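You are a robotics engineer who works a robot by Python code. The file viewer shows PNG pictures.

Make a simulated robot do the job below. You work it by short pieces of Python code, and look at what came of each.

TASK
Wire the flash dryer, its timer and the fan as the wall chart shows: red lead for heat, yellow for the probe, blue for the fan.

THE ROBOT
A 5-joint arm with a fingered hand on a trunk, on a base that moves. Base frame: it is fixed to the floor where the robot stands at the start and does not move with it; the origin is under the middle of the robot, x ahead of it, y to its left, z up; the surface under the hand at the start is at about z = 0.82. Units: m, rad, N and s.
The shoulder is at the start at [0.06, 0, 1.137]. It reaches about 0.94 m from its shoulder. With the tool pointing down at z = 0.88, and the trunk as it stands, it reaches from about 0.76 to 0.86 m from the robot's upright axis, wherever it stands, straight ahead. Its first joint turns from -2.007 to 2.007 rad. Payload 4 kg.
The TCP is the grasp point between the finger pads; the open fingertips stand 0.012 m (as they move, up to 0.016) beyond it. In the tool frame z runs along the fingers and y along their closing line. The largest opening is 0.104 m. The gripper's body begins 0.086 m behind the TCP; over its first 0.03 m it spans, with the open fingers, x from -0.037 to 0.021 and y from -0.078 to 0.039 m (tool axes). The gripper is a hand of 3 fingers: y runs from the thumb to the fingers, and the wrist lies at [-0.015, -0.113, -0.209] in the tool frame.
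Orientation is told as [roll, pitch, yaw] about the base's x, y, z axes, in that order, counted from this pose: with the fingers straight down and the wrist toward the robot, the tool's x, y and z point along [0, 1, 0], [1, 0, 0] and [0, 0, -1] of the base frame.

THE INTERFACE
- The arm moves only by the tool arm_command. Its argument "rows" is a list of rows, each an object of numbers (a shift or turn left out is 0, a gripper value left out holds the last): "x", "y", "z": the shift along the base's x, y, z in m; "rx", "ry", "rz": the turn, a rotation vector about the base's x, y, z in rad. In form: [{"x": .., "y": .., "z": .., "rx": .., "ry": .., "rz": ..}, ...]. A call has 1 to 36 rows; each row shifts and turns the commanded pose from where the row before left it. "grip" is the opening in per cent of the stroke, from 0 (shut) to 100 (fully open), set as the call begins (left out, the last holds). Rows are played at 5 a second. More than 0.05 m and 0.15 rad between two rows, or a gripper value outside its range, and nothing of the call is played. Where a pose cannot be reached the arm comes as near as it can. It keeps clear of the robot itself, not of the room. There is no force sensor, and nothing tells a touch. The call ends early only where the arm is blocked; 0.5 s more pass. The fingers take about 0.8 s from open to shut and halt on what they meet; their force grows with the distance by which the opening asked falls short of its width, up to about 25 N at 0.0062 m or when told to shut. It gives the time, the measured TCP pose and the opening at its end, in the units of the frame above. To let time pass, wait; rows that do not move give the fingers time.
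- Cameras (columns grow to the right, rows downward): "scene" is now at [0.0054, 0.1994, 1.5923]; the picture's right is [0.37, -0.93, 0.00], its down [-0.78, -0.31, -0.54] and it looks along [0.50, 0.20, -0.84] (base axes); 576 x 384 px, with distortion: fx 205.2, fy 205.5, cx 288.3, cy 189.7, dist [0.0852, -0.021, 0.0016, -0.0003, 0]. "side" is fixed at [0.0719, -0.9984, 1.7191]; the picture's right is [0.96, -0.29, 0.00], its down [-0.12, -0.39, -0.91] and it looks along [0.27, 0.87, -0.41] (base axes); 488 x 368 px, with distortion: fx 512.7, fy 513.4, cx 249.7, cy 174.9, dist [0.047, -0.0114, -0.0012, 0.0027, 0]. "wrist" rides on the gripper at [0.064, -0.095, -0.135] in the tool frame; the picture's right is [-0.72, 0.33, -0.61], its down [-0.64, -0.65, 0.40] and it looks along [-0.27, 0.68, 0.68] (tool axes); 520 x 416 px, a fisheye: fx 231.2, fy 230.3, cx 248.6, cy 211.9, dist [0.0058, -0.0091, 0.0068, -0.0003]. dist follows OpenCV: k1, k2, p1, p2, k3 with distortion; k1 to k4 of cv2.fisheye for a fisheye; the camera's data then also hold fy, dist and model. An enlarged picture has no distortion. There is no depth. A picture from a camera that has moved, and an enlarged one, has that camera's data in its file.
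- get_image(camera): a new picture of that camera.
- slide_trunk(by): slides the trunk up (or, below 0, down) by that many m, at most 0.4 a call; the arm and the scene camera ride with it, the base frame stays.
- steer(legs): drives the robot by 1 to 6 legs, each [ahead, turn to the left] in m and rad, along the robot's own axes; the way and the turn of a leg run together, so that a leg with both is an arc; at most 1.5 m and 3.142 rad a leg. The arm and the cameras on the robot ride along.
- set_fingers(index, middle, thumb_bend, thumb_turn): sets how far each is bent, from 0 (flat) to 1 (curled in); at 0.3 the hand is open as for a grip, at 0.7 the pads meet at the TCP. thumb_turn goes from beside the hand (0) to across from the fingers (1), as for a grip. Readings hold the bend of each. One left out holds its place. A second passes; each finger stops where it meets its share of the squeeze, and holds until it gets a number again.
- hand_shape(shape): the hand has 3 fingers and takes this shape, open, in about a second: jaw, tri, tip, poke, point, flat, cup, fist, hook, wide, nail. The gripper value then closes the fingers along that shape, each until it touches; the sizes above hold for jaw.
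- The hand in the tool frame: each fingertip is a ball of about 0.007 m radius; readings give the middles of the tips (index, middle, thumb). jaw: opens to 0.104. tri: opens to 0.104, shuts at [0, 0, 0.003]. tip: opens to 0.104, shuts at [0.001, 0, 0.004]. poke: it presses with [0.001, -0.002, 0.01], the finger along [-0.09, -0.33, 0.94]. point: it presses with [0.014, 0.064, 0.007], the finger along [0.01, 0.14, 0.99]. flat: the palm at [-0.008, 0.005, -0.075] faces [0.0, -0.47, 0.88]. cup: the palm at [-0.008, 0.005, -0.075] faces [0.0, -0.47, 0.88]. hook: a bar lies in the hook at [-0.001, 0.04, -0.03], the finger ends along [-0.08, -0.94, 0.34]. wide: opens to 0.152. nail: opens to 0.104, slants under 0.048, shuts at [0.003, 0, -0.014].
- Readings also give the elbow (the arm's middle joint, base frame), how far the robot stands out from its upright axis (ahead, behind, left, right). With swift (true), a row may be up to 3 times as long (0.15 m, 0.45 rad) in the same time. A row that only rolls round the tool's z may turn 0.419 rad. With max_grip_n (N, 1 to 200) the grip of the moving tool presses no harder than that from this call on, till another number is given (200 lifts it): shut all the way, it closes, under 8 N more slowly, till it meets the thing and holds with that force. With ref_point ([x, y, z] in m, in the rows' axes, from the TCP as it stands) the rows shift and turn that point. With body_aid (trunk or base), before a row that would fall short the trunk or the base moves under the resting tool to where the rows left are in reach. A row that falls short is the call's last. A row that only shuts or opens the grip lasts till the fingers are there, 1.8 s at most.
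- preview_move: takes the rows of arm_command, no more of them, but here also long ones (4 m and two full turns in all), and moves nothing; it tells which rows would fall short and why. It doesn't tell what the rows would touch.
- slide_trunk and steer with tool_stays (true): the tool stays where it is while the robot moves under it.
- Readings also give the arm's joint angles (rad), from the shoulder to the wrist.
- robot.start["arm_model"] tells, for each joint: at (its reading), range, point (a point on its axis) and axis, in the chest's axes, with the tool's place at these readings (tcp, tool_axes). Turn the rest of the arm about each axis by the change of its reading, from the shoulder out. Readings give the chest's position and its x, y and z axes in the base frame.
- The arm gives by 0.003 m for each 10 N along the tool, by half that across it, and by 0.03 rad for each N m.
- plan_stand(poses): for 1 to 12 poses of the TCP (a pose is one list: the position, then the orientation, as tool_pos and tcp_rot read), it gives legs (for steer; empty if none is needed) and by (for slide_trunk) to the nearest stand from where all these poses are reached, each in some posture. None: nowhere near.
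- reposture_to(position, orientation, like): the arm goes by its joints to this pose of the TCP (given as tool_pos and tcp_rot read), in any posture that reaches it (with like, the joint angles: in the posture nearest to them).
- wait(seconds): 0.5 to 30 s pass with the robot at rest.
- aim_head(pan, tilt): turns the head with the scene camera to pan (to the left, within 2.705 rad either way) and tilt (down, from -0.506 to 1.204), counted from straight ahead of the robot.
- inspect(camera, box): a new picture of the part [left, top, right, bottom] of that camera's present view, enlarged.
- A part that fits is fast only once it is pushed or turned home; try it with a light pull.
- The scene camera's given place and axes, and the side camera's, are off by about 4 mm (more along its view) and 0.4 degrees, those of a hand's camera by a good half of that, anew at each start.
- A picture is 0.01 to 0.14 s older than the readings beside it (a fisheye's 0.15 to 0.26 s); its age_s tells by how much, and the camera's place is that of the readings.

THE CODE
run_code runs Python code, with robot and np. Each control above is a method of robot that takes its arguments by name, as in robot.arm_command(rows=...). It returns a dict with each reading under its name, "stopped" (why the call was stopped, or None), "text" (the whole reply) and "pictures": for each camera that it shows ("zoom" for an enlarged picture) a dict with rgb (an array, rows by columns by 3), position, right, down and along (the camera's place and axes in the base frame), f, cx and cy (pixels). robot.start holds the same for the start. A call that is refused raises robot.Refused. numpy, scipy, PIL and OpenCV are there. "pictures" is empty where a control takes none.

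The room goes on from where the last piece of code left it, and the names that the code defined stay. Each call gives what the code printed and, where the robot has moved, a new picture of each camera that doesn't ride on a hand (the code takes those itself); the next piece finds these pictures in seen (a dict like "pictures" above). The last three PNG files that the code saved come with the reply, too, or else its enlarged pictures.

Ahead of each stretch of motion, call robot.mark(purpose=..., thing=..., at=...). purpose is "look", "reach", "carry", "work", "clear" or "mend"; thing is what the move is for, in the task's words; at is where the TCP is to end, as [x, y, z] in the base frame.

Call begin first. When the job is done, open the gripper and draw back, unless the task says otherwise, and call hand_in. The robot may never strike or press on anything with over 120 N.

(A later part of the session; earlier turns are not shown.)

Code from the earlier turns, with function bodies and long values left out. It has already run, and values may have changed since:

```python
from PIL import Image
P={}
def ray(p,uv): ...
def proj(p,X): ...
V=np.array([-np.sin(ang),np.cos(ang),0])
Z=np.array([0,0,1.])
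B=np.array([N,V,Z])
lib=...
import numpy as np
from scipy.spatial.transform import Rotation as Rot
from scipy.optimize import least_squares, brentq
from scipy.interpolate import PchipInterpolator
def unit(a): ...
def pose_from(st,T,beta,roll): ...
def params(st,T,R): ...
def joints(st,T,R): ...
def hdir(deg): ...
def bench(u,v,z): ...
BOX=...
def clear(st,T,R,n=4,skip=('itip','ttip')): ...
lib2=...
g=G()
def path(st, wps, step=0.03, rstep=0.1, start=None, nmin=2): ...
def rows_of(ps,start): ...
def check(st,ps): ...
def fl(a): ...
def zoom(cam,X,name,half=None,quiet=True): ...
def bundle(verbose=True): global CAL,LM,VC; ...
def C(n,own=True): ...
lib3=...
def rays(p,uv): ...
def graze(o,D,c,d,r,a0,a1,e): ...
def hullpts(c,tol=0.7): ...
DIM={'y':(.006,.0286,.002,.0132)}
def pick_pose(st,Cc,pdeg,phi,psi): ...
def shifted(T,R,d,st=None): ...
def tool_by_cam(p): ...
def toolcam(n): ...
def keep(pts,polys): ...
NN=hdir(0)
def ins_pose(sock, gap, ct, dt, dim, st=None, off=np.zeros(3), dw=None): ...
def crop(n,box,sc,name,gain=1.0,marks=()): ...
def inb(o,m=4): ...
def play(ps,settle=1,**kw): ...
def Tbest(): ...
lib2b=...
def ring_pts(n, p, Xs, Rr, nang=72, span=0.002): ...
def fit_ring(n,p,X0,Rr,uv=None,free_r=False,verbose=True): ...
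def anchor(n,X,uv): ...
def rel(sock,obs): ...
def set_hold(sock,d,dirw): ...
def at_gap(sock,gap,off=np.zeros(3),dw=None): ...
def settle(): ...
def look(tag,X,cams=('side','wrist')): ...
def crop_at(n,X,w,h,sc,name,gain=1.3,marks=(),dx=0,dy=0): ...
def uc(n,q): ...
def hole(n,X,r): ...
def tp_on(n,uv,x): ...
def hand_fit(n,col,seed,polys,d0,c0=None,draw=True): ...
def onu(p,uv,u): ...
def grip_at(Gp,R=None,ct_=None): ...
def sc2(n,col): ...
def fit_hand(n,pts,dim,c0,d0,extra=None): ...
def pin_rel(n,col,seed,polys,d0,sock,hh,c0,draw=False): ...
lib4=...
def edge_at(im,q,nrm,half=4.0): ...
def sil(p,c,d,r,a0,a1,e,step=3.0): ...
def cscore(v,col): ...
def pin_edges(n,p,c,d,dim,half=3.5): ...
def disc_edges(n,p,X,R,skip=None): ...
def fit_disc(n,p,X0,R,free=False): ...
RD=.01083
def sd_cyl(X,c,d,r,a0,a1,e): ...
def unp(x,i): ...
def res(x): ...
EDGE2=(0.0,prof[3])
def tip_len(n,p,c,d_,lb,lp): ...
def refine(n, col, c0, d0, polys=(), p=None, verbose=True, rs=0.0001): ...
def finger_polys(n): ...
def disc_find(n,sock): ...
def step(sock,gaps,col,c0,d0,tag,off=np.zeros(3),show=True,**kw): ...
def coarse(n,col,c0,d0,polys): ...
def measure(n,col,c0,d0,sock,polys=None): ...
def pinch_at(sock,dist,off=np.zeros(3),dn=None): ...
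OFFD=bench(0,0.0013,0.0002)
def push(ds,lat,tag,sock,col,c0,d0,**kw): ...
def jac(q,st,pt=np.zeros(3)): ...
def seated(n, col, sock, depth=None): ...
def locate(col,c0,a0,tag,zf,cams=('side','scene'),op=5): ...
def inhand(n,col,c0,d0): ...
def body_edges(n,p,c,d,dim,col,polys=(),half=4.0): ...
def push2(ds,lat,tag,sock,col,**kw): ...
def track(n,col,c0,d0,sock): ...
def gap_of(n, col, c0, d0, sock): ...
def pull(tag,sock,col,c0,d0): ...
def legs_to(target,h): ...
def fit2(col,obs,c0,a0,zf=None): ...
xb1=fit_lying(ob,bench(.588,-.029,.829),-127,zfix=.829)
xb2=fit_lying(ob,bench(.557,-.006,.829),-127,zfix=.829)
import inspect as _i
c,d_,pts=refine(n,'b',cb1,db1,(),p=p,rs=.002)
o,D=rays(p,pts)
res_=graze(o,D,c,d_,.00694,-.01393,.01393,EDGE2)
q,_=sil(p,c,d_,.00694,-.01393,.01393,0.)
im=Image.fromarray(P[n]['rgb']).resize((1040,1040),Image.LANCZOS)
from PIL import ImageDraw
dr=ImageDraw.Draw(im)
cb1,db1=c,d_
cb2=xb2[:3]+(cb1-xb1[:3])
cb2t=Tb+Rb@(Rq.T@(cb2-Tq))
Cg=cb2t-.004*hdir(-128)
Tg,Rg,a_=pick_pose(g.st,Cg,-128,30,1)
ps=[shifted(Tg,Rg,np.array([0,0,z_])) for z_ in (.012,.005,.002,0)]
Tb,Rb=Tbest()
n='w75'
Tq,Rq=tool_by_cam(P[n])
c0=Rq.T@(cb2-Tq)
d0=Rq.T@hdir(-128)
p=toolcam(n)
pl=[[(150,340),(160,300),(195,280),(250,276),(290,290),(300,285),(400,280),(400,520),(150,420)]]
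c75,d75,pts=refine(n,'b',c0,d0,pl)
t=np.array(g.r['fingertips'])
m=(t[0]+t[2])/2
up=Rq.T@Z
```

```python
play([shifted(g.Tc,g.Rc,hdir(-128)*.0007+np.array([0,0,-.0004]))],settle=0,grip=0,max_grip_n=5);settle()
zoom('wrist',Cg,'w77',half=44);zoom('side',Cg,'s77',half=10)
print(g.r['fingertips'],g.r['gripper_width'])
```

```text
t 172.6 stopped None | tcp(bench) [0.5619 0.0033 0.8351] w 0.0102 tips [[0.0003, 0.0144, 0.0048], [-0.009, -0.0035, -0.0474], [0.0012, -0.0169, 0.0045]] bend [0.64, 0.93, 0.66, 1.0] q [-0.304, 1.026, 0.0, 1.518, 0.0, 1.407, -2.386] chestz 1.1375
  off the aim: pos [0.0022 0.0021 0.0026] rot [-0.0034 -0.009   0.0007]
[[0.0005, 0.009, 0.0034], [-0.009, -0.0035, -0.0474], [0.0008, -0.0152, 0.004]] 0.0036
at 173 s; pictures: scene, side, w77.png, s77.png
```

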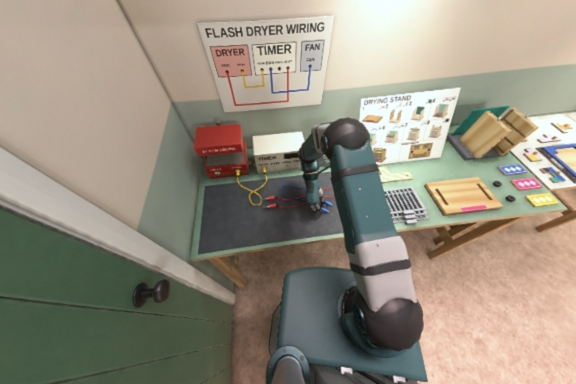

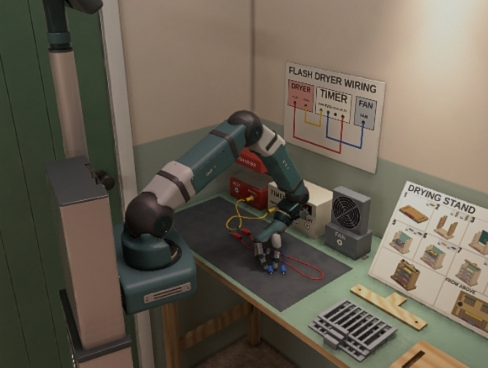

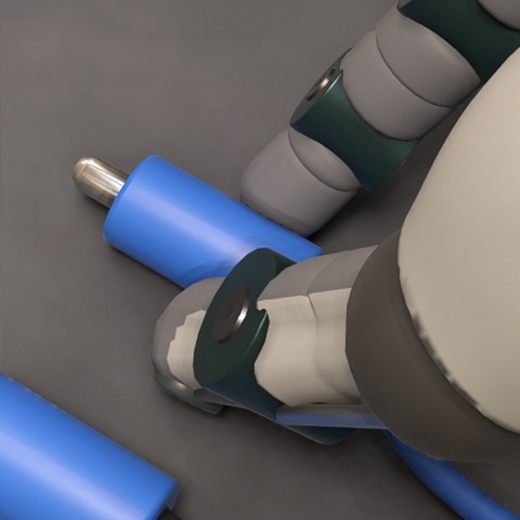

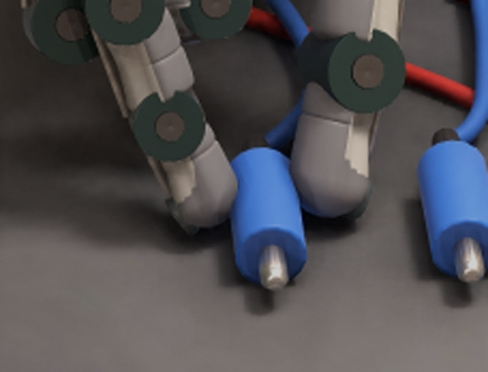

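```python
finger_polys_nail=finger_polys
def finger_polys(n):
    p=toolcam(n);t=np.array(g.r['fingertips'][2]);out=[]
    circ=lambda X,r_:[tuple(proj(p,X)+p['f']*r_/np.linalg.norm(X-p['position'])*np.array([np.cos(a),np.sin(a)])) for a in np.linspace(0,6.28,20)]
    out.append(circ(t+[0,0,-.001],.0085));out.append(circ(t+[0,-.005,-.011],.0095));out.append(circ(t+[0,-.0105,-.0215],.0128));out.append(circ(t+[0,-.012,-.034],.0115));out.append(circ(t+[0,-.013,-.05],.016))
    return out
def show_fit(n,c,d_,col,pts=(),name='kfit',polys=(),p=None,sc=2):
    p=p or toolcam(n);dim=DIM[col];H,W=P[n]['rgb'].shape[:2];im=Image.fromarray(P[n]['rgb']).resize((W*sc,H*sc),Image.LANCZOS);dr=ImageDraw.Draw(im)
    for r_,a0,a1 in ((dim[0],-dim[1]/2,dim[1]/2),(dim[2],dim[1]/2,dim[1]/2+dim[3])):
        q,_=sil(p,c,d_,r_,a0,a1,0.);dr.line([tuple((x+.5)*sc) for x in q]+[tuple((q[0]+.5)*sc)],fill=(0,255,0))
    for pl_ in polys: dr.line([tuple((np.array(x)+.5)*sc) for x in pl_],fill=(255,255,0))
    for x in pts: u,v=(np.array(x)+.5)*sc;dr.ellipse([u-1,v-1,u+1,v+1],fill=(255,0,255))
    im.save(name+'.png')
n='w77';Tq,Rq=tool_by_cam(P[n]);c0=Rq.T@(cb2-Tq);d0=Rq.T@hdir(-124)
c77,d77=inhand(n,'b',c0,d0)
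c77,d77,pts=refine(n,'b',c77,d77,finger_polys(n));print(B@(Tq+Rq@c77))
show_fit(n,c77,d77,'b',pts,'k77',finger_polys(n))
t=np.array(g.r['fingertips']);print([B@(Tq+Rq@x) for x in (t[0],t[2])])
```

```text
w77 c [ 0.0048 -0.0014  0.0076] d [0.8522 0.1606 0.498 ] phi 30.3 skew 9.2 r 6.87 n 126 res mm 0.014 tip [0.0237 0.0022 0.0186]
  deeper -1.3 ahead 5.7 tips to axis [11.3, 12.8] world dir [-0.6341 -0.7732 -0.0052]
w77 c [ 0.005  -0.0018  0.0069] d [0.8521 0.1609 0.4981] phi 30.3 skew 9.3 r 6.84 n 126 res mm 0.014 tip [0.0239 0.0017 0.018 ]
[ 0.5607 -0.0052  0.8301]
[array([0.5542, 0.0051, 0.831 ]), array([ 0.5748, -0.0075,  0.8304])]
at 173 s; pictures: k77.png
```

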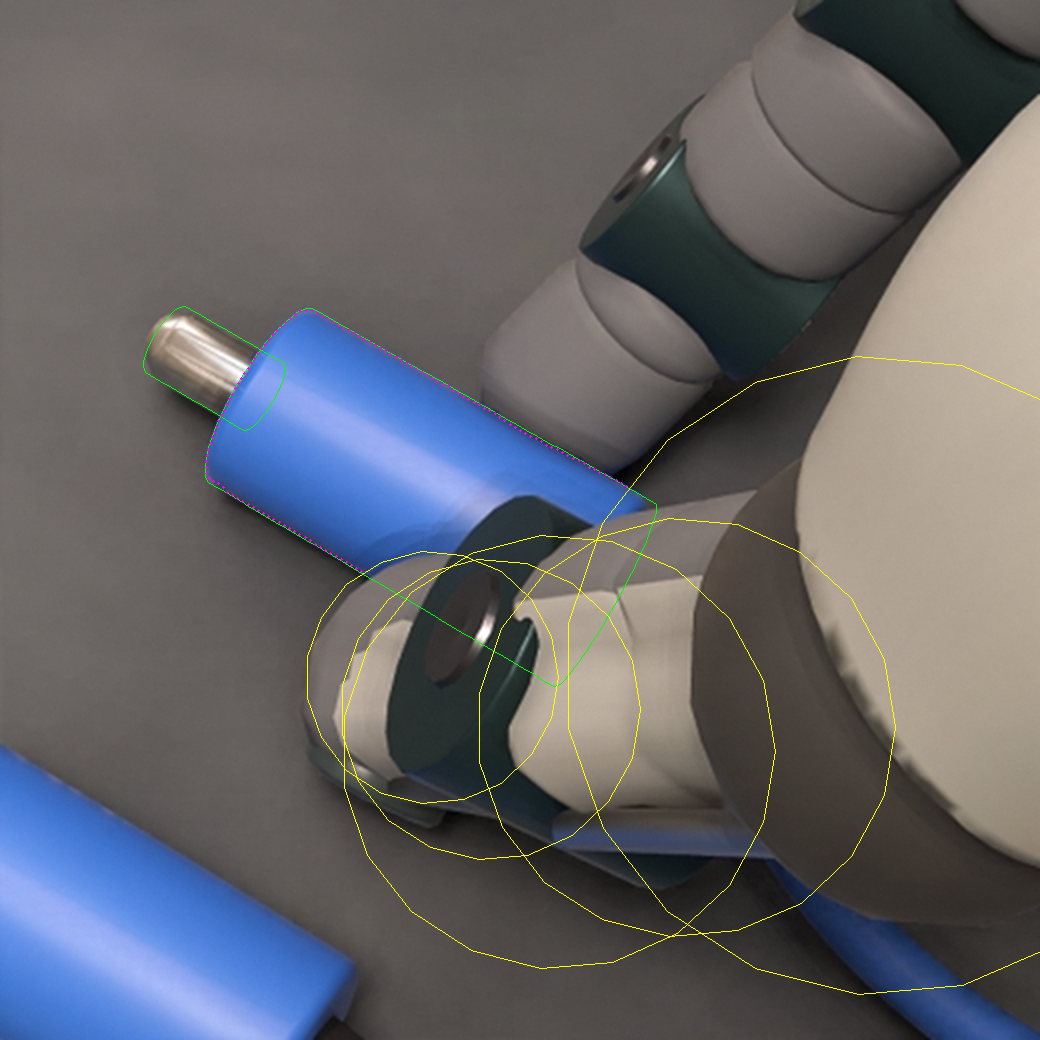

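```python
robot.mark(purpose='carry',thing='blue lead, plug for the fan',at=[float(x) for x in LM['fF']-.03*NN])
T_,R_=g.Tc.copy(),g.Rc.copy()
play([shifted(T_,R_,np.array([0,0,z_])) for z_ in (.002,.005,.010,.017,.026,.036,.045)],settle=0);settle()
zoom('wrist',g.T+g.R@c77,'w78',half=44);zoom('side',g.T+g.R@c77,'s78',half=30)
print(g.r['fingertips'],g.r['gripper_width'])
c78,d78=inhand('w78','b',c77,d77)
```

```text
t 175.0 stopped None | tcp(bench) [0.56   0.0016 0.8768] w 0.0034 tips [[0.0006, 0.0105, 0.0054], [-0.0085, -0.0031, -0.0541], [0.0002, -0.0135, 0.0032]] bend [0.66, 0.97, 0.68, 1.0] q [-0.302, 0.934, 0.0, 1.557, 0.0, 1.47, -2.388] chestz 1.1374
  off the aim: pos [ 0.0004  0.0004 -0.0007] rot [-0.0013 -0.0033  0.0017]
[[0.0006, 0.0105, 0.0054], [-0.0085, -0.0031, -0.0541], [0.0002, -0.0135, 0.0032]] 0.0034
w78 c [ 0.0042 -0.001   0.0076] d [0.8659 0.0428 0.4984] phi 29.9 skew 2.5 r 6.85 n 125 res mm 0.021 tip [ 0.0234 -0.0001  0.0187]
  deeper -0.9 ahead 4.9 tips to axis [11.7, 12.4] world dir [-0.5373 -0.8434  0.0014]
at 176 s; pictures: scene, side, w78.png, s78.png
```

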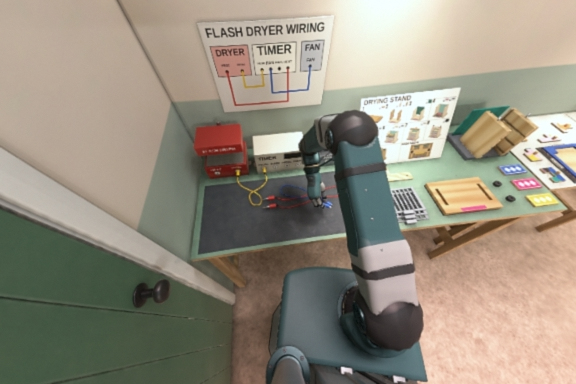

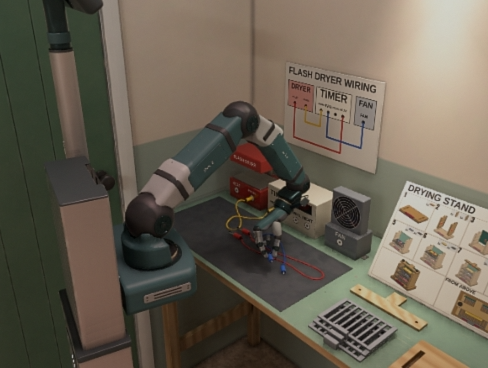

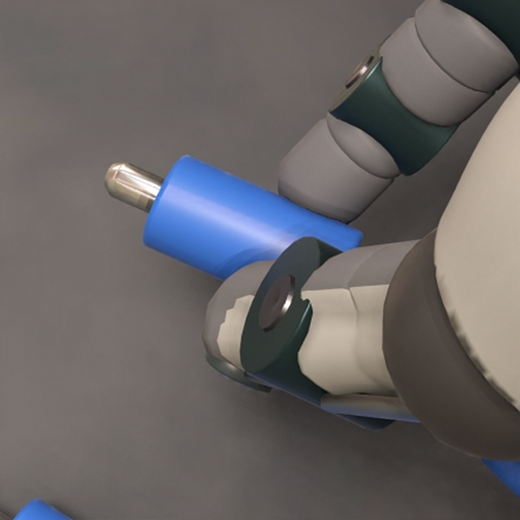

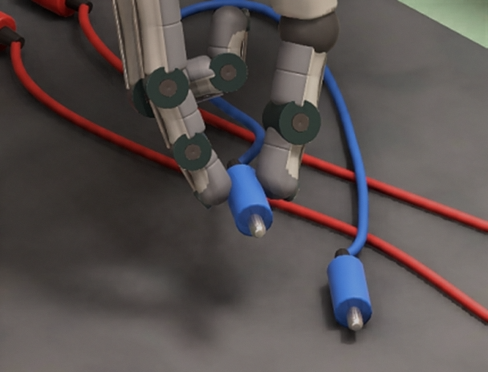

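```python
import re
def src_of(fn):
    for L in (lib,lib2,lib2b,lib3,lib4):
        m_=re.search(r'^def '+fn+r'\(.*?(?=^\S)',L+'\nX',re.S|re.M)
        if m_: print(m_.group(0))
for fn in ['path','check','clear','solve_roll','params','pose_from','grasp_R','rows_of','fit_disc','anchor','zoom','pin_edges','_be','body_edges','edge_at']: src_of(fn)
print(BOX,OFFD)
Tp,Rp=ins_pose(LM['fF'],.013,c78,d78,DIM['b'],off=OFFD)
print(B@Tp,params(g.st,Tp,Rp),joints(g.st,Tp,Rp),clear(g.st,Tp,Rp,5));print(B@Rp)
Te,Re=ins_pose(LM['fF'],-.0083,c78,d78,DIM['b'],off=OFFD);print(clear(g.st,Te,Re,5))
print(params(g.st,g.Tc,g.Rc))
```

```text
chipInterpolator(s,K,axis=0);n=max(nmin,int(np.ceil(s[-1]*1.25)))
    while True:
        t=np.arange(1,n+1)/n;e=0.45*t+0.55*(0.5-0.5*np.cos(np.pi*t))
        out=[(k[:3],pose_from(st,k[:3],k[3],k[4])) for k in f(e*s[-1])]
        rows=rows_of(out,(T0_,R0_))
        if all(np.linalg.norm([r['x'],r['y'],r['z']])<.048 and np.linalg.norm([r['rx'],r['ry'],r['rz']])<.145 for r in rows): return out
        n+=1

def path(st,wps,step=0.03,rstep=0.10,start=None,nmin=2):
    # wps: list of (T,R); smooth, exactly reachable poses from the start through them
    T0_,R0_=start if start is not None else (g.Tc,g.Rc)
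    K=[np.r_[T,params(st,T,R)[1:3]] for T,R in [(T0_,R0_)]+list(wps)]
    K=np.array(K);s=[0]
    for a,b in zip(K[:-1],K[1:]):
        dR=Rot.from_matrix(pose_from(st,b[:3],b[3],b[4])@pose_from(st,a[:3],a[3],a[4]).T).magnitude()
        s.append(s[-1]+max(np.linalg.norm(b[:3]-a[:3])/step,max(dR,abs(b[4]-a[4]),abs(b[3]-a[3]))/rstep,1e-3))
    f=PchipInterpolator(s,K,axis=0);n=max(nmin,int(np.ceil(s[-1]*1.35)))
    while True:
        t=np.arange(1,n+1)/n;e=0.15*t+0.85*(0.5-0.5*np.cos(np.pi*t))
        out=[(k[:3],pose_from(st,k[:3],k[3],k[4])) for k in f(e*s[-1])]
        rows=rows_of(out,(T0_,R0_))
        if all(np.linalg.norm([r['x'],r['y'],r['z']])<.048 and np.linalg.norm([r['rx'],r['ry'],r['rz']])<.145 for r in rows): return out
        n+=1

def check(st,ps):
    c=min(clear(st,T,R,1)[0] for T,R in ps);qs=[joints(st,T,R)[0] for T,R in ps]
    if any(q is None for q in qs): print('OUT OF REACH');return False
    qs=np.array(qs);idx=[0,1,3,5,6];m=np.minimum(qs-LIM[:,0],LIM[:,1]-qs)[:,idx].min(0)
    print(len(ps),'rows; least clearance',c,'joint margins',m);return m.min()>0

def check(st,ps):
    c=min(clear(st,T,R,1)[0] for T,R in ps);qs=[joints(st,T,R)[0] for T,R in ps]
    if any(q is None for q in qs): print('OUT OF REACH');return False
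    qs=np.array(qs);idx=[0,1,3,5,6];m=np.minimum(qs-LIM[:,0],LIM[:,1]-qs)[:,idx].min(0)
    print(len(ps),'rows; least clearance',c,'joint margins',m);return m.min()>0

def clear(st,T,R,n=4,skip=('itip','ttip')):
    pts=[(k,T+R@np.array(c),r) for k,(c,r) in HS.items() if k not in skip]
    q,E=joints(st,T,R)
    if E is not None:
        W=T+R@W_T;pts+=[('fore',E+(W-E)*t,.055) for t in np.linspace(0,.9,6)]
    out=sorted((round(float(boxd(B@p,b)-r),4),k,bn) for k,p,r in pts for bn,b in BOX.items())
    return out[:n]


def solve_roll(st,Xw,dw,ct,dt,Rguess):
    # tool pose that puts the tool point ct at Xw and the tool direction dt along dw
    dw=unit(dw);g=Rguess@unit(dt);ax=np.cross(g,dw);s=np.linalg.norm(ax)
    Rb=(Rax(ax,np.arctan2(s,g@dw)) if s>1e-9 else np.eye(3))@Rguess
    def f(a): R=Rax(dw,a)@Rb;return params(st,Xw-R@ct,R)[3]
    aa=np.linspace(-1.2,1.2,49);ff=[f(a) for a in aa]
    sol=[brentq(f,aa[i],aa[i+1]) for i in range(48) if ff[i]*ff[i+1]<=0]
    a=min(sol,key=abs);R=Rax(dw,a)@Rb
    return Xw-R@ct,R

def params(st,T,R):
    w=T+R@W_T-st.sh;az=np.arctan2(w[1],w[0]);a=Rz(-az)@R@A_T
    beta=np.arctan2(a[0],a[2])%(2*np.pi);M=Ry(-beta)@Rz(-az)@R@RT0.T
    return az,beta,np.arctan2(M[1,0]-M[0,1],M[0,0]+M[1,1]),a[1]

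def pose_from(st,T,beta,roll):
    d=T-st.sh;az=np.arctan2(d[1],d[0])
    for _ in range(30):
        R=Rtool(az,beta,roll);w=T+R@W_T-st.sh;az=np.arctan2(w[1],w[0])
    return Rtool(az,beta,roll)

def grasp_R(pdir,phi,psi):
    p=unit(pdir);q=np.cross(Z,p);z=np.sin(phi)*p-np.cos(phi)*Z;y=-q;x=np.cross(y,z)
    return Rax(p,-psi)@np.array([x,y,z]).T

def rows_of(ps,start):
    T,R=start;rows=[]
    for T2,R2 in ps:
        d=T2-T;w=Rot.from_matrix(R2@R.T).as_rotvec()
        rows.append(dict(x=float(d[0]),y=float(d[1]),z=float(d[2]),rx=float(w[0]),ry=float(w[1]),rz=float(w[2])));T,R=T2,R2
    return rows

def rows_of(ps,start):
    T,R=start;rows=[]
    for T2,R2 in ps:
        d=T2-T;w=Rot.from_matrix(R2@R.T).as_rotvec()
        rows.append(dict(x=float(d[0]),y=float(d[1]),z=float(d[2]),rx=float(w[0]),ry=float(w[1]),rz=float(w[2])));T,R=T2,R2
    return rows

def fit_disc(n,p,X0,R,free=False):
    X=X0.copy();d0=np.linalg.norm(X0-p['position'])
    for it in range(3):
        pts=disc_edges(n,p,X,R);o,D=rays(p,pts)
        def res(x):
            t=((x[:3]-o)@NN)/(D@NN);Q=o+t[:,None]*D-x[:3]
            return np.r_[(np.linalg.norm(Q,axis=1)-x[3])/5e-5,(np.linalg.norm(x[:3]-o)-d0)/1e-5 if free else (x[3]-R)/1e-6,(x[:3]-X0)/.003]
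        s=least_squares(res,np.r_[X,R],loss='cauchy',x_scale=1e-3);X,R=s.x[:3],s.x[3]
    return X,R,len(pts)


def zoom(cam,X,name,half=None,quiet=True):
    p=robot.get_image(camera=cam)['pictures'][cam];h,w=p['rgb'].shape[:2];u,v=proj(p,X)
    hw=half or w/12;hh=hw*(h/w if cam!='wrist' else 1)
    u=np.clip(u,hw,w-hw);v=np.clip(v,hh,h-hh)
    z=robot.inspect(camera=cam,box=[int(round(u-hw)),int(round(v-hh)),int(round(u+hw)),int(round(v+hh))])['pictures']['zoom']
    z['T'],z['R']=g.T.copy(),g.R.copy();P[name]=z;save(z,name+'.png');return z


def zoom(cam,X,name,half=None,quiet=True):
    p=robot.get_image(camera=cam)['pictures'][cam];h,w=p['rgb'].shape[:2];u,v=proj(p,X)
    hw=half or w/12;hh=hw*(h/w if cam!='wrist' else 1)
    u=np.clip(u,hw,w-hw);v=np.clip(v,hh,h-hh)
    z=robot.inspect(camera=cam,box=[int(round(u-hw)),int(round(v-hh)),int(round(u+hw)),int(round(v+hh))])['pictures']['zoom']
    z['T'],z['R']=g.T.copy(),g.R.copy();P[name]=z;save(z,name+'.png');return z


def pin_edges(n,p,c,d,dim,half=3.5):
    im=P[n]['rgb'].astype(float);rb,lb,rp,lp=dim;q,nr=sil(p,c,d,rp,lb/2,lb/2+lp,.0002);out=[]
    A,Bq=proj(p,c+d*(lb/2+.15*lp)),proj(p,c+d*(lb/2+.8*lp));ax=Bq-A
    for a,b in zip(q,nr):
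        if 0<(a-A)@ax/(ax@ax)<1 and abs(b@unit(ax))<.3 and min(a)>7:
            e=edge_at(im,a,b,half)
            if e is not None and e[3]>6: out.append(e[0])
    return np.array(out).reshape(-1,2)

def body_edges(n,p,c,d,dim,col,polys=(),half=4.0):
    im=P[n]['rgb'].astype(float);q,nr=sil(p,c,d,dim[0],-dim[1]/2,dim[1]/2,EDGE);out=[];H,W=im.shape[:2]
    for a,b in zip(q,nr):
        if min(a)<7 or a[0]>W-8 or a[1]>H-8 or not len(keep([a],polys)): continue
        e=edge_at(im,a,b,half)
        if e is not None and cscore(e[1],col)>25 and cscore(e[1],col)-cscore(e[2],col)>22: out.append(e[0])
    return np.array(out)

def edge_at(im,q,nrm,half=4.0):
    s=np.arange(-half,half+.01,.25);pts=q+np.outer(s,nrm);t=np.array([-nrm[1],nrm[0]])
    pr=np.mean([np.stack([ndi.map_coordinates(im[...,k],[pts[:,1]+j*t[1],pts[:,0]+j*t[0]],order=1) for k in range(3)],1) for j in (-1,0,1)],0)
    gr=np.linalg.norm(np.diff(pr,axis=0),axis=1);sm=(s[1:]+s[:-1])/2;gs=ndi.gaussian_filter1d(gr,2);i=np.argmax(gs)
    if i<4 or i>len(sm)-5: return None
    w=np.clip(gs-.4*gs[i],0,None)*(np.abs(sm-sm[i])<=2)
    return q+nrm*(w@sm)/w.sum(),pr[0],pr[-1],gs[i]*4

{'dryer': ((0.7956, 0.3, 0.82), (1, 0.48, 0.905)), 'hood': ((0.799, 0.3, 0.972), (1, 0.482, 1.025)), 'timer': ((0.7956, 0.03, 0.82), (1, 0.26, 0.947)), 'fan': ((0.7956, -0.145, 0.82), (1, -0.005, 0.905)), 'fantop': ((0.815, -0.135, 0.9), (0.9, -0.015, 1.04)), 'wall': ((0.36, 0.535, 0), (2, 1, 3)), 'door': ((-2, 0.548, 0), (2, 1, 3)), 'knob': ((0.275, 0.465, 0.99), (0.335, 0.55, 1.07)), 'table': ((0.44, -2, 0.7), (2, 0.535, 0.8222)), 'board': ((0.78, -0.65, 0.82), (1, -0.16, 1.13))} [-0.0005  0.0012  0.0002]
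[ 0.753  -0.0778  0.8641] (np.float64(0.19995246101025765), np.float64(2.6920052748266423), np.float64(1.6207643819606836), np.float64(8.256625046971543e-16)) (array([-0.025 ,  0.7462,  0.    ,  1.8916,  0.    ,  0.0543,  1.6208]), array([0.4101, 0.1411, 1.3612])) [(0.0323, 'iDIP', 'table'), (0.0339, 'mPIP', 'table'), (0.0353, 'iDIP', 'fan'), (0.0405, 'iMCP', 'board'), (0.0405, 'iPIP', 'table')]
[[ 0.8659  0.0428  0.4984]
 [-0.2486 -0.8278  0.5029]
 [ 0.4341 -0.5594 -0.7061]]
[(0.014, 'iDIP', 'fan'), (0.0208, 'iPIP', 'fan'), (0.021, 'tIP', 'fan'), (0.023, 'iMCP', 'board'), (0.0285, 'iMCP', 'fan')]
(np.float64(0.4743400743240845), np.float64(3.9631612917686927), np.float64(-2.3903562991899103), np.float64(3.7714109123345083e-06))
at 176 s; pictures: none, as the robot has not moved
```

```python
def wp(u,v,z,beta,roll): T=bench(u,v,z);return T,pose_from(g.st,T,beta,roll)
Tm,Rm=ins_pose(LM['fF'],.035,c78,d78,DIM['b'],off=OFFD+np.array([0,0,.006]))
wps=[wp(.575,.004,.918,3.72,-2.05),wp(.615,-.005,.935,3.2,-.4),wp(.675,-.05,.912,2.8,1.2),(Tm,Rm),(Tp,Rp)]
ps=path(g.st,wps,step=.03,rstep=.115)
ok=check(g.st,ps)
for T_,R_ in ps[::5]+[ps[-1]]: print((B@T_).round(3),(B@R_@d78).round(2),clear(g.st,T_,R_,1))
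print(robot.preview_move(rows=rows_of(ps[:36],(g.Tc,g.Rc)))['text'][:300])
```

```text
54 rows; least clearance (0.0323, 'iDIP', 'table') joint margins [1.642  0.8027 0.4871 0.5434 0.6246]
[0.56  0.001 0.879] [-0.55 -0.84  0.  ] [(0.0525, 'wrist', 'fantop')]
[0.567 0.003 0.901] [-0.63 -0.78  0.01] [(0.0716, 'wrist', 'fantop')]
[0.578 0.004 0.92 ] [-0.78 -0.62 -0.01] [(0.0938, 'iDIP', 'table')]
[0.589 0.003 0.928] [-0.95 -0.29 -0.07] [(0.0958, 'iDIP', 'table')]
[0.6   0.001 0.933] [-0.95  0.2  -0.22] [(0.0978, 'iDIP', 'table')]
[ 0.613 -0.004  0.935] [-0.63  0.68 -0.37] [(0.1004, 'iDIP', 'table')]
[ 0.628 -0.014  0.933] [-0.06  0.9  -0.44] [(0.1016, 'iDIP', 'table')]
[ 0.644 -0.029  0.926] [ 0.49  0.79 -0.36] [(0.0974, 'iDIP', 'table')]
[ 0.666 -0.044  0.916] [ 0.84  0.5  -0.22] [(0.0877, 'iDIP', 'table')]
[ 0.697 -0.062  0.894] [ 0.99  0.16 -0.06] [(0.0634, 'iDIP', 'table')]
[ 0.735 -0.079  0.869] [ 1. -0.  0.] [(0.0369, 'iDIP', 'table')]
[ 0.753 -0.078  0.864] [ 1.  0. -0.] [(0.0323, 'iDIP', 'table')]
every row is in reach
fingertips at the last pose, as now bent (base frame): [[0.606, 0.239, 0.917], [0.616, 0.22, 0.974], [0.585, 0.244, 0.929]]
at 176 s; pictures: scene, side
```

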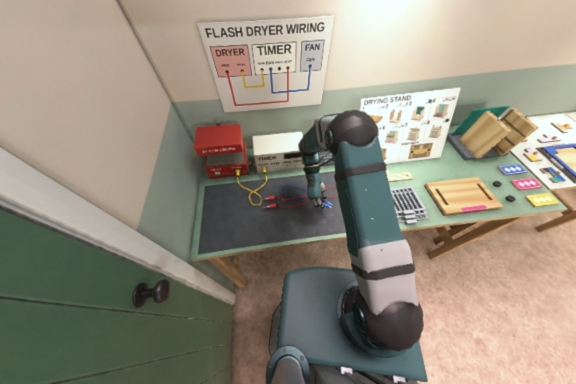

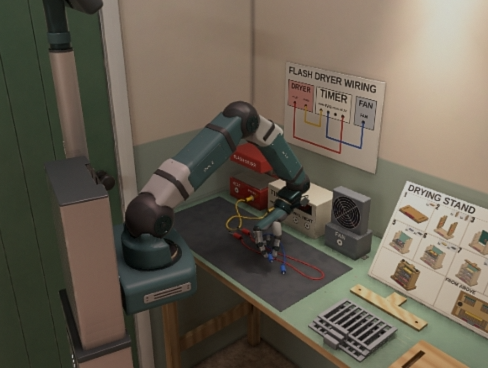

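```python
def path2(st,wps,n=35,up=4,down=9,step=.03,rstep=.10,start=None):
    T0_,R0_=start if start is not None else (g.Tc,g.Rc)
    K=np.array([np.r_[T,params(st,T,R)[1:3]] for T,R in [(T0_,R0_)]+list(wps)]);s=[0]
    for a,b in zip(K[:-1],K[1:]):
        dR=Rot.from_matrix(pose_from(st,b[:3],b[3],b[4])@pose_from(st,a[:3],a[3],a[4]).T).magnitude()
        s.append(s[-1]+max(np.hypot(np.linalg.norm(b[:3]-a[:3])/step,dR/rstep),1e-3))
    f=PchipInterpolator(s,K,axis=0)
    while True:
        i=np.arange(n)+.5;v=np.minimum(np.minimum(i/up,(n-i)/down),1);e=np.cumsum(v)/v.sum()
        out=[(k[:3],pose_from(st,k[:3],k[3],k[4])) for k in f(e*s[-1])];rows=rows_of(out,(T0_,R0_))
        if all(np.linalg.norm([r['x'],r['y'],r['z']])<.049 and np.linalg.norm([r['rx'],r['ry'],r['rz']])<.1485 for r in rows): return out
        n+=1
ps2=path2(g.st,wps,n=36,up=3,down=6,step=.018);print(len(ps2))
if len(ps2)<=36 and check(g.st,ps2): ps=ps2
print([round(float(np.linalg.norm([r['x'],r['y'],r['z']])),3) for r in rows_of(ps,(g.Tc,g.Rc))])
play(ps,settle=0);settle()
sock=LM['fF']
zoom('wrist',sock-.02*NN,'w79',half=44);zoom('side',sock-.02*NN,'s79',half=16);zoom('scene',sock-.02*NN,'c79',half=12)
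print(g.r['fingertips'],g.r['gripper_width'])
```

```text
40
[0.002, 0.003, 0.004, 0.005, 0.006, 0.006, 0.006, 0.006, 0.005, 0.003, 0.003, 0.003, 0.003, 0.003, 0.003, 0.003, 0.003, 0.002, 0.002, 0.002, 0.002, 0.003, 0.003, 0.003, 0.003, 0.003, 0.004, 0.004, 0.004, 0.004, 0.004, 0.004, 0.004, 0.005, 0.005, 0.005, 0.005, 0.006, 0.006, 0.006, 0.006, 0.006, 0.006, 0.008, 0.011, 0.012, 0.012, 0.011, 0.01, 0.008, 0.007, 0.008, 0.006, 0.005]
t 183.2 stopped None | tcp(bench) [ 0.6455 -0.028   0.9266] w 0.0034 tips [[0.0006, 0.0105, 0.0054], [-0.0085, -0.0031, -0.0541], [0.0002, -0.0126, 0.004]] bend [0.66, 0.97, 0.68, 1.0] q [-0.084, 0.49, 0.0, 1.991, 0.0, 0.466, 0.604] chestz 1.1374
  off the aim: pos [0.0014 0.0007 0.0005] rot [0.0006 0.0022 0.0042]
t 187.2 stopped None | tcp(bench) [ 0.7542 -0.0768  0.8641] w 0.0034 tips [[0.0006, 0.0105, 0.0054], [-0.0085, -0.0031, -0.0541], [0.0002, -0.0126, 0.004]] bend [0.66, 0.97, 0.68, 1.0] q [-0.028, 0.745, 0.0, 1.892, 0.0, 0.056, 1.621] chestz 1.1374
  off the aim: pos [0.0012 0.001  0.    ] rot [-0.0007  0.0009  0.0019]
[[0.0006, 0.0105, 0.0054], [-0.0085, -0.0031, -0.0541], [0.0002, -0.0126, 0.004]] 0.0034
at 188 s; pictures: scene, side, w79.png, s79.png, c79.png
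```

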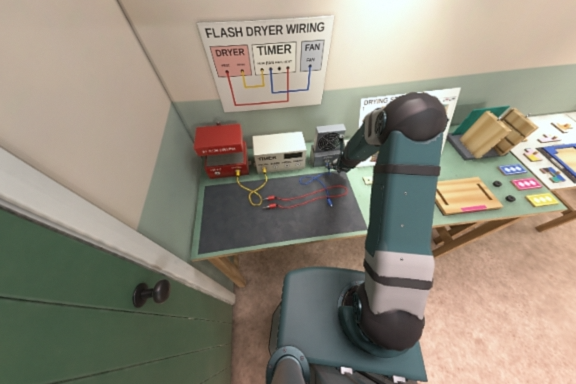

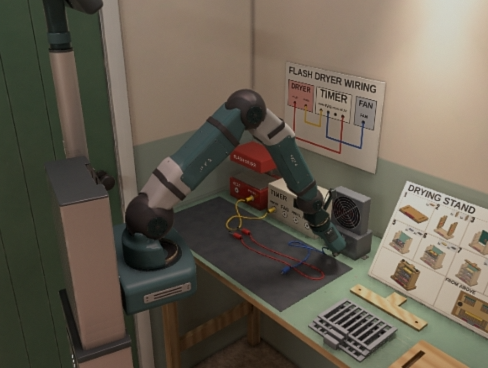

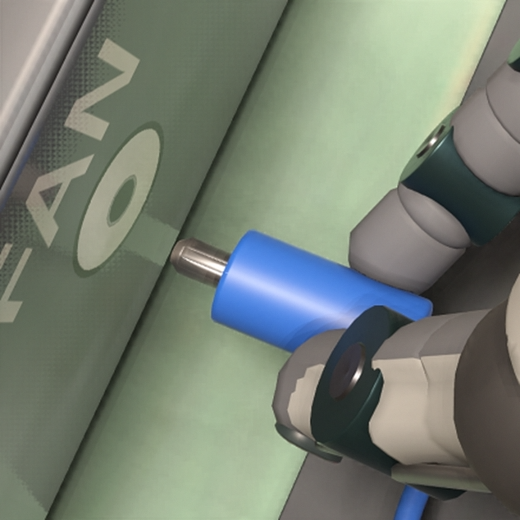

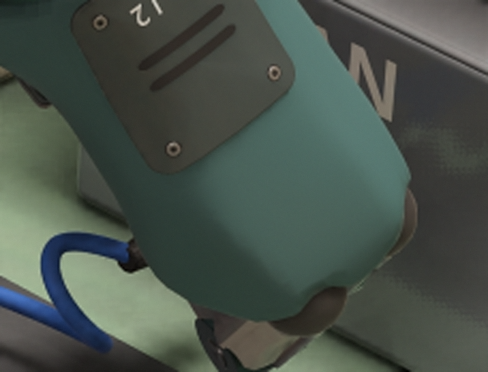

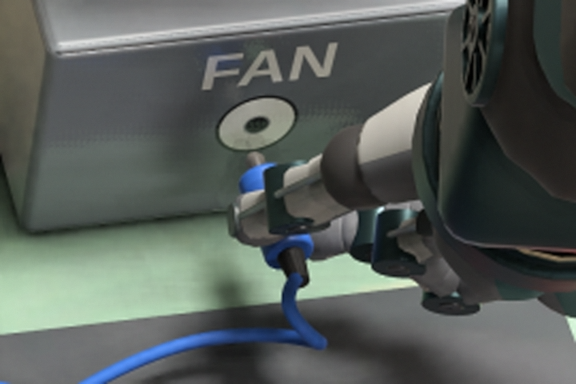

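```python
dd79,dw79,c79,d79=measure('w79','b',c78,d78,sock)
zoom('scene',sock-.008*NN,'c80',half=7)
crop_at('c79',sock-.008*NN,160,130,6,'k79c',1.1)
crop_at('w79',sock-.008*NN,240,200,4,'k79w',1.1)
src_of('anchor')
```

```text
w79 c [ 0.0039 -0.0009  0.0085] d [0.8574 0.0166 0.5144] phi 31.0 skew 1.0 r 6.83 n 123 res mm 0.018 tip [ 0.023  -0.0006  0.0199]
  tip-hole mm by pose [-11.14   3.47  -0.87] by disc size [-10.97   3.49  -1.38] 57 | dir [ 0.9994  0.0341 -0.0013] | TCP-hole [-40.91  -1.38   2.92] | deeper -1.4 ahead 5.0
k79c crop origin 182 78 scale 6
k79w crop origin 60 100 scale 4
at 188 s; pictures: c80.png, k79c.png, k79w.png
```

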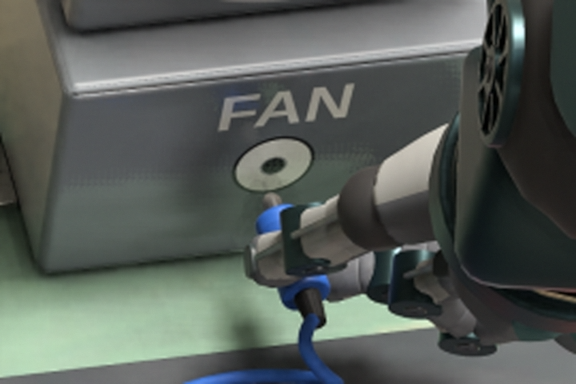

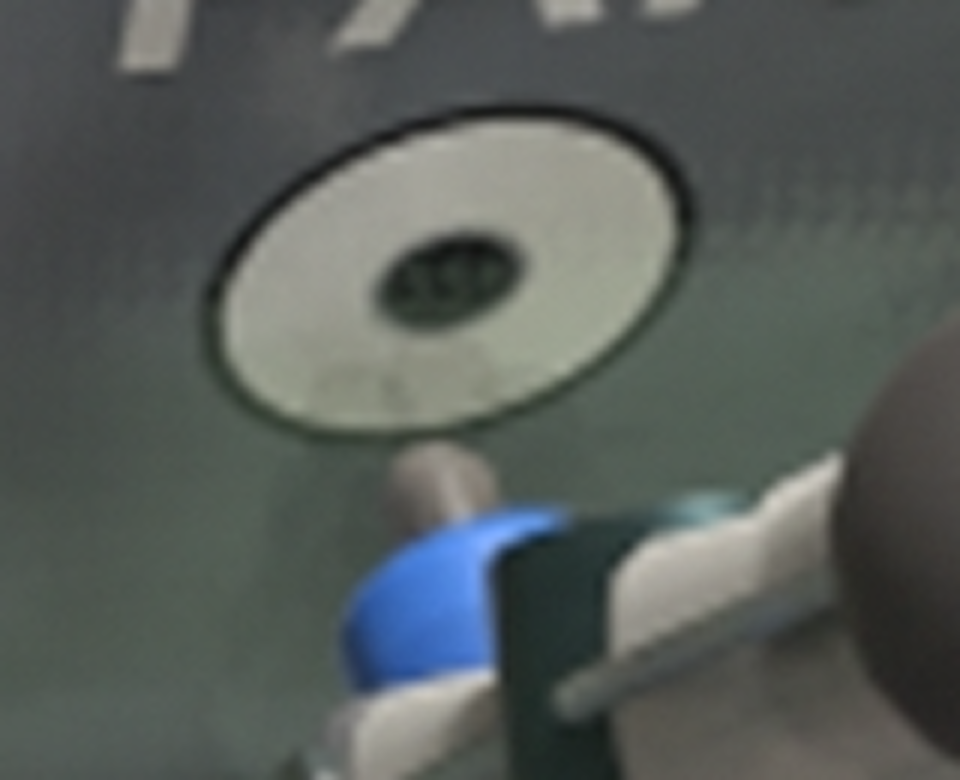

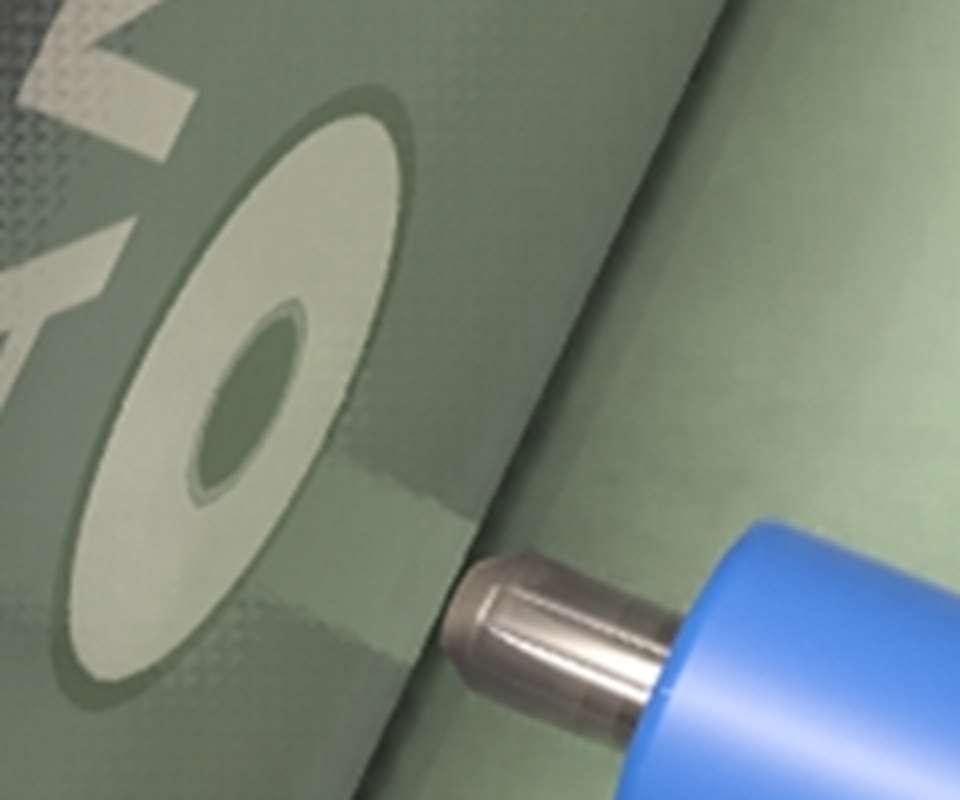

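```python
def tip_uv(n,col,c,d_): return proj(toolcam(n),c+d_*(DIM[col][1]/2+DIM[col][3]))
def disc_uv(n,sock):
    p=C(n,False) if n[0]=='w' else C(n);o_,dd=ray(p,disc_find(n,sock));X0=o_+dd*((sock-o_)@dd);Xs,_,_=fit_disc(n,p,X0,RD,True);return proj(p,Xs)
hw=disc_uv('w79',sock);hc=disc_uv('c79',sock);print(hw,uc('w79',(247,402)),hc,uc('c79',(451,279)))
d79r=rel(sock,[('w79',hw,tip_uv('w79','b',c79,d79)),('c79',hc,uc('c79',(440,464)))])
def overlay(n,sock,huv,tipoff,dw,col,name,sc=6,w=160,h=130):
    p=anchor(n,sock,huv);dim=DIM[col];c=sock+tipoff-dw*(dim[1]/2+dim[3])
    u,v=proj(p,sock-.012*NN).astype(int);x0,y0=max(u-w//2,0),max(v-h//2,0)
    im=Image.fromarray(P[n]['rgb'][y0:y0+h,x0:x0+w]).resize((w*sc,h*sc),Image.BICUBIC);dr=ImageDraw.Draw(im)
    for r_,a0,a1,e in ((dim[0],-dim[1]/2,dim[1]/2,0.),(dim[2],dim[1]/2,dim[1]/2+dim[3],dim[2]*.55)):
        q,_=sil(p,c,dw,r_,a0,a1,e,1.0);q=(q-[x0,y0]+.5)*sc
        for x in q: dr.ellipse([x[0]-1,x[1]-1,x[0]+1,x[1]+1],fill=(255,255,0))
    im.save(name+'.png')
overlay('c79',sock,hc,d79r,dw79,'b','k79c',w=160,h=170,sc=5)
```

```text
[119.8854 198.7279] (121.25, 200.0) [256.2389 123.6746] (256.6666666666667, 124.0)
tip - hole (u,v,z) [-0.0114  0.0034  0.    ] [0.0, 0.0]
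at 188 s; pictures: k79c.png
```

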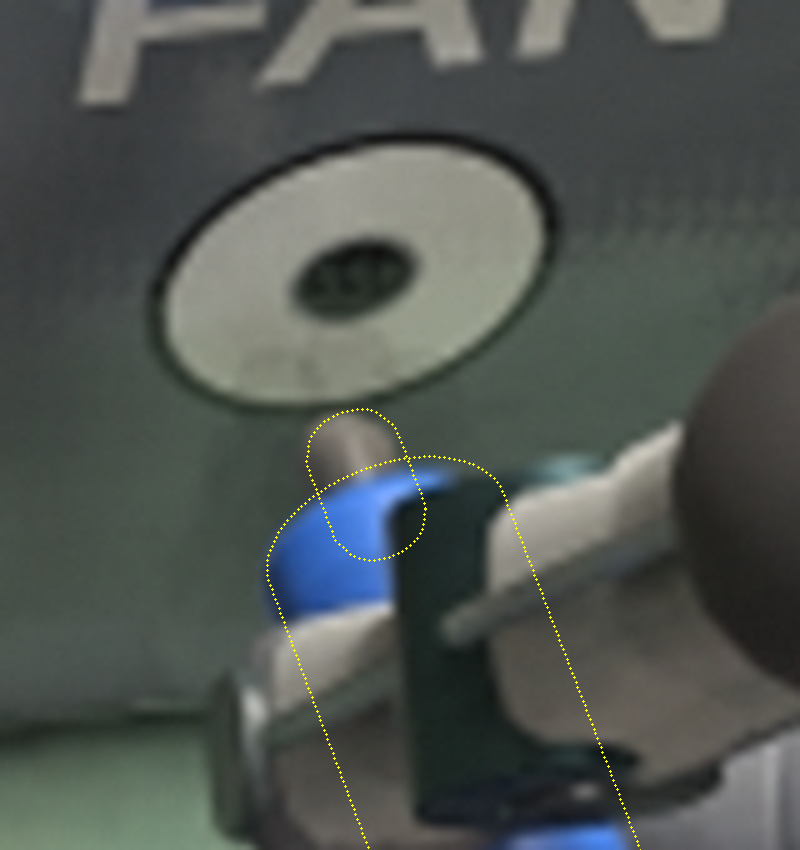

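```python
set_hold(sock,bench(-.0113,.00345,-.0004),dw79)
dd81,dw81,c81,d81=step(sock,[.008,.004,.002],'b',c79,d79,'81')
zoom('scene',sock-.012*NN,'c81',half=12)
hw=disc_uv('w81',sock);hc=disc_uv('c81',sock)
overlay('c81',sock,hc,dd81,dw81,'b','k81c',w=160,h=170,sc=5)
```

```text
t 188.7 stopped None | tcp(bench) [ 0.7628 -0.0792  0.8653] w 0.0034 tips [[0.0006, 0.0105, 0.0054], [-0.0085, -0.0031, -0.0541], [0.0002, -0.0126, 0.004]] bend [0.66, 0.97, 0.68, 1.0] q [-0.028, 0.759, 0.0, 1.859, 0.0, 0.077, 1.662] chestz 1.1374
  off the aim: pos [0.0007 0.0011 0.0009] rot [0.0005 0.0001 0.0023]
tips [[0.0006, 0.0105, 0.0054], [-0.0085, -0.0031, -0.0541], [0.0002, -0.0126, 0.004]] w 0.0034
w81 c [ 0.0044 -0.0017  0.0073] d [0.8702 0.0037 0.4927] phi 29.5 skew 0.2 r 6.73 n 122 res mm 0.026 tip [ 0.0238 -0.0016  0.0183]
  tip-hole mm by pose [-1.72 -0.23  2.87] by disc size [-1.56 -0.19  2.28] 46 | dir [ 0.9995 -0.0033  0.0311] | TCP-hole [-31.45  -3.95   4.39] | deeper -0.3 ahead 4.8
k81w crop origin 66 89 scale 4
at 189 s; pictures: scene, side, k81w.png, c81.png, k81c.png
```

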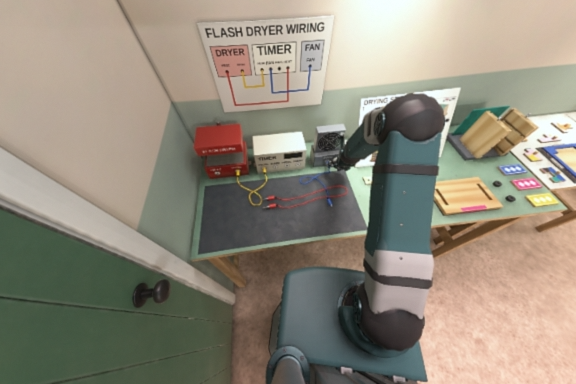

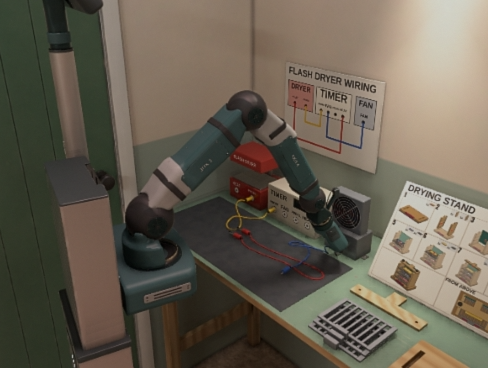

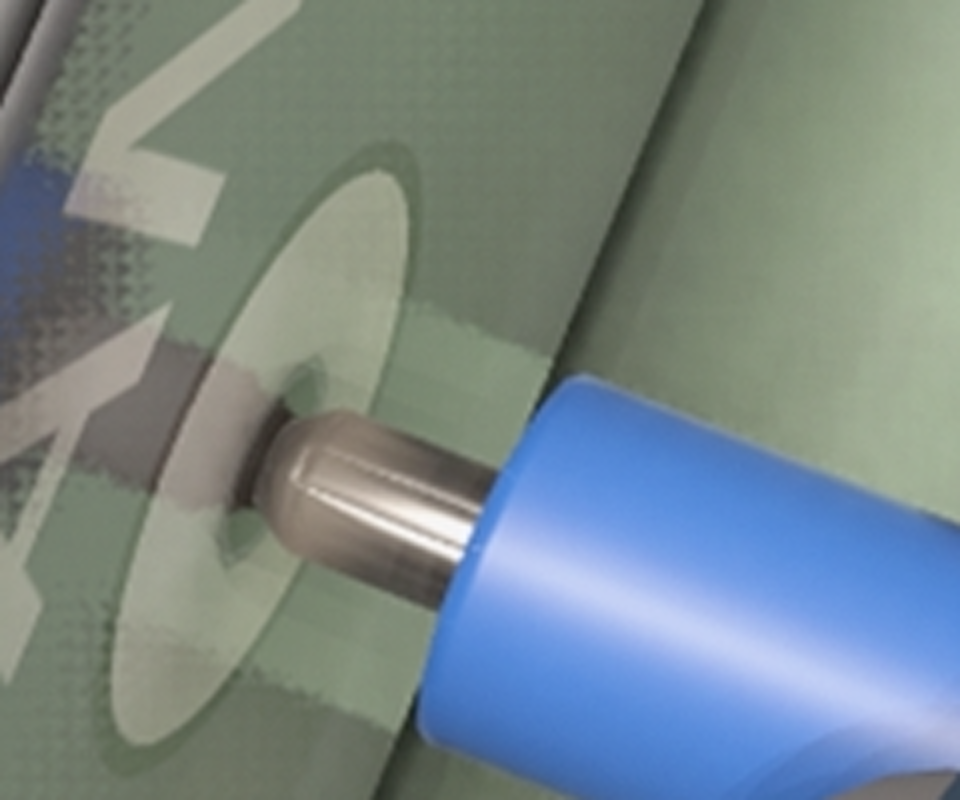

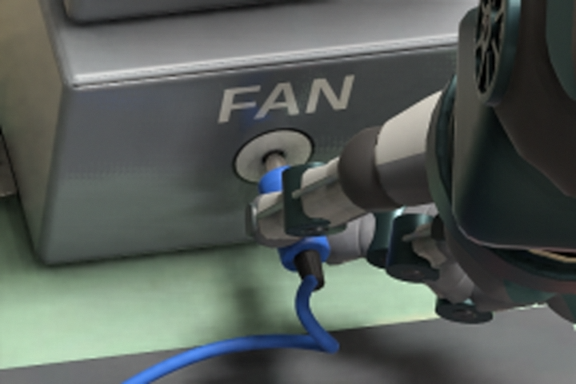

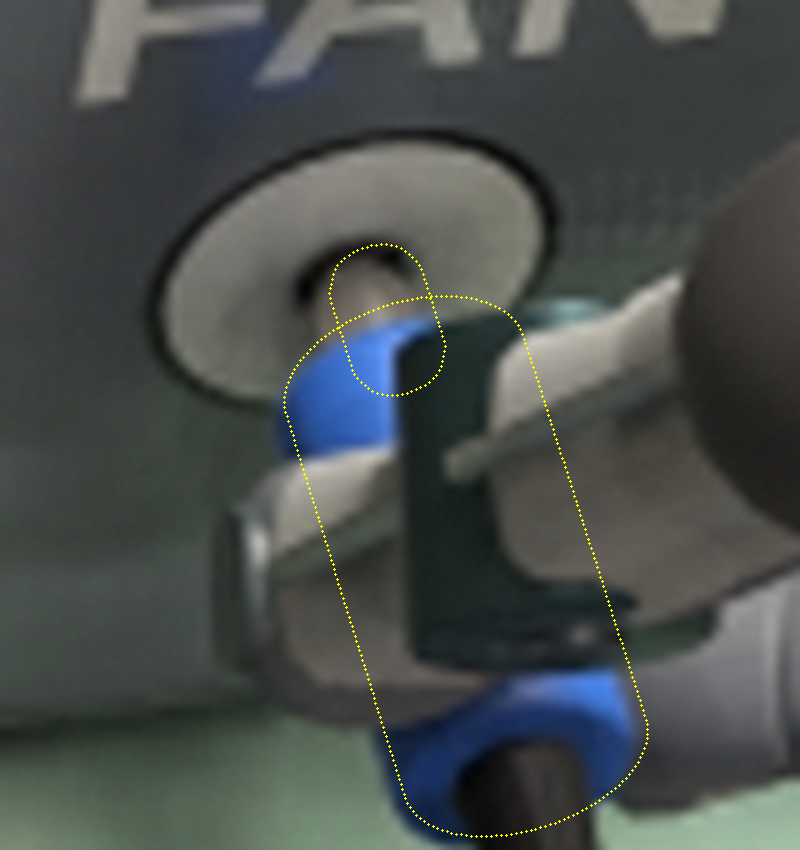

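```python
def fit2v(names,col,sock,tipoff,dw,show=None,polys={},anch=None):
    dim=DIM[col];L=dim[1]/2+dim[3];c=sock+tipoff-unit(dw)*L;d=unit(dw);rr=dim[0]-.0001
    cams={n:anchor(n,sock,(anch or {}).get(n) if (anch or {}).get(n) is not None else disc_uv(n,sock)) for n in names}
    for it in range(4):
        RR=[];PT={}
        for n in names:
            p=cams[n];pl=(finger_polys(n) if n[0]=='w' else [])+list(polys.get(n,[]))
            pts=body_edges(n,p,c,d,dim,col,pl,half=6 if it<2 else 4);PT[n]=pts
            if len(pts): RR.append((rays(p,pts),4e-5 if n[0]=='w' else 1e-4))
        db=d.copy()
        def un(x): return x[:3],unit(db+x[3]*V+x[4]*Z)
        def res(x):
            c_,d2=un(x);return np.r_[np.concatenate([graze(o,D,c_,d2,x[5],-dim[1]/2,dim[1]/2,EDGE2)/w for (o,D),w in RR]),(x[5]-dim[0]+.0001)/1e-4]
        s=least_squares(res,np.r_[c,0,0,rr],loss='cauchy',x_scale=[1e-3]*3+[.02,.02,1e-3]);c,d=un(s.x);rr=s.x[5]
    print('two views: tip-hole mm',(B@(c+d*L-sock)*1000).round(2),'front-panel',(B@(c+d*dim[1]/2-sock)*1000).round(2),'dir',B@d,'r',round(rr*1000,2),{n:len(PT[n]) for n in names})
    if show:
        n=names[-1];p=cams[n];sc=5;w,h=190,190;u,v=proj(p,c+d*.006).astype(int);x0,y0=max(u-w//2,0),max(v-h//2,0)
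        im=Image.fromarray(P[n]['rgb'][y0:y0+h,x0:x0+w]).resize((w*sc,h*sc),Image.BICUBIC);dr=ImageDraw.Draw(im)
        for r_,a0,a1,e in ((rr,-dim[1]/2,dim[1]/2,0.),(dim[2],dim[1]/2,L,dim[2]*.55)):
            q,_=sil(p,c,d,r_,a0,a1,e,1.5)
            for x in (q-[x0,y0]+.5)*sc: dr.ellipse([x[0]-1,x[1]-1,x[0]+1,x[1]+1],fill=(255,255,0))
        for x in (PT[n].reshape(-1,2)-[x0,y0]+.5)*sc: dr.ellipse([x[0]-2,x[1]-2,x[0]+2,x[1]+2],fill=(255,0,255))
        im.save(show+'.png')
    return c+d*L-sock,d
t79,e79=fit2v(['w79','c79'],'b',sock,bench(-.0113,.00345,-.0006),dw79,'k79c')
t81,e81=fit2v(['w81','c81'],'b',sock,bench(-.0013,-.0002,.0003),NN,'k81c')
```

```text
two views: tip-hole mm [-10.94   3.56  -1.67] front-panel [-19.23   3.25  -1.68] dir [0.9993 0.0371 0.0008] r 6.86 {'w79': 123, 'c79': 35}
two views: tip-hole mm [-1.17 -0.06  0.12] front-panel [-9.47 -0.04 -0.05] dir [ 0.9998 -0.003   0.0199] r 6.83 {'w81': 121, 'c81': 31}
at 189 s; pictures: k79c.png, k81c.png
```

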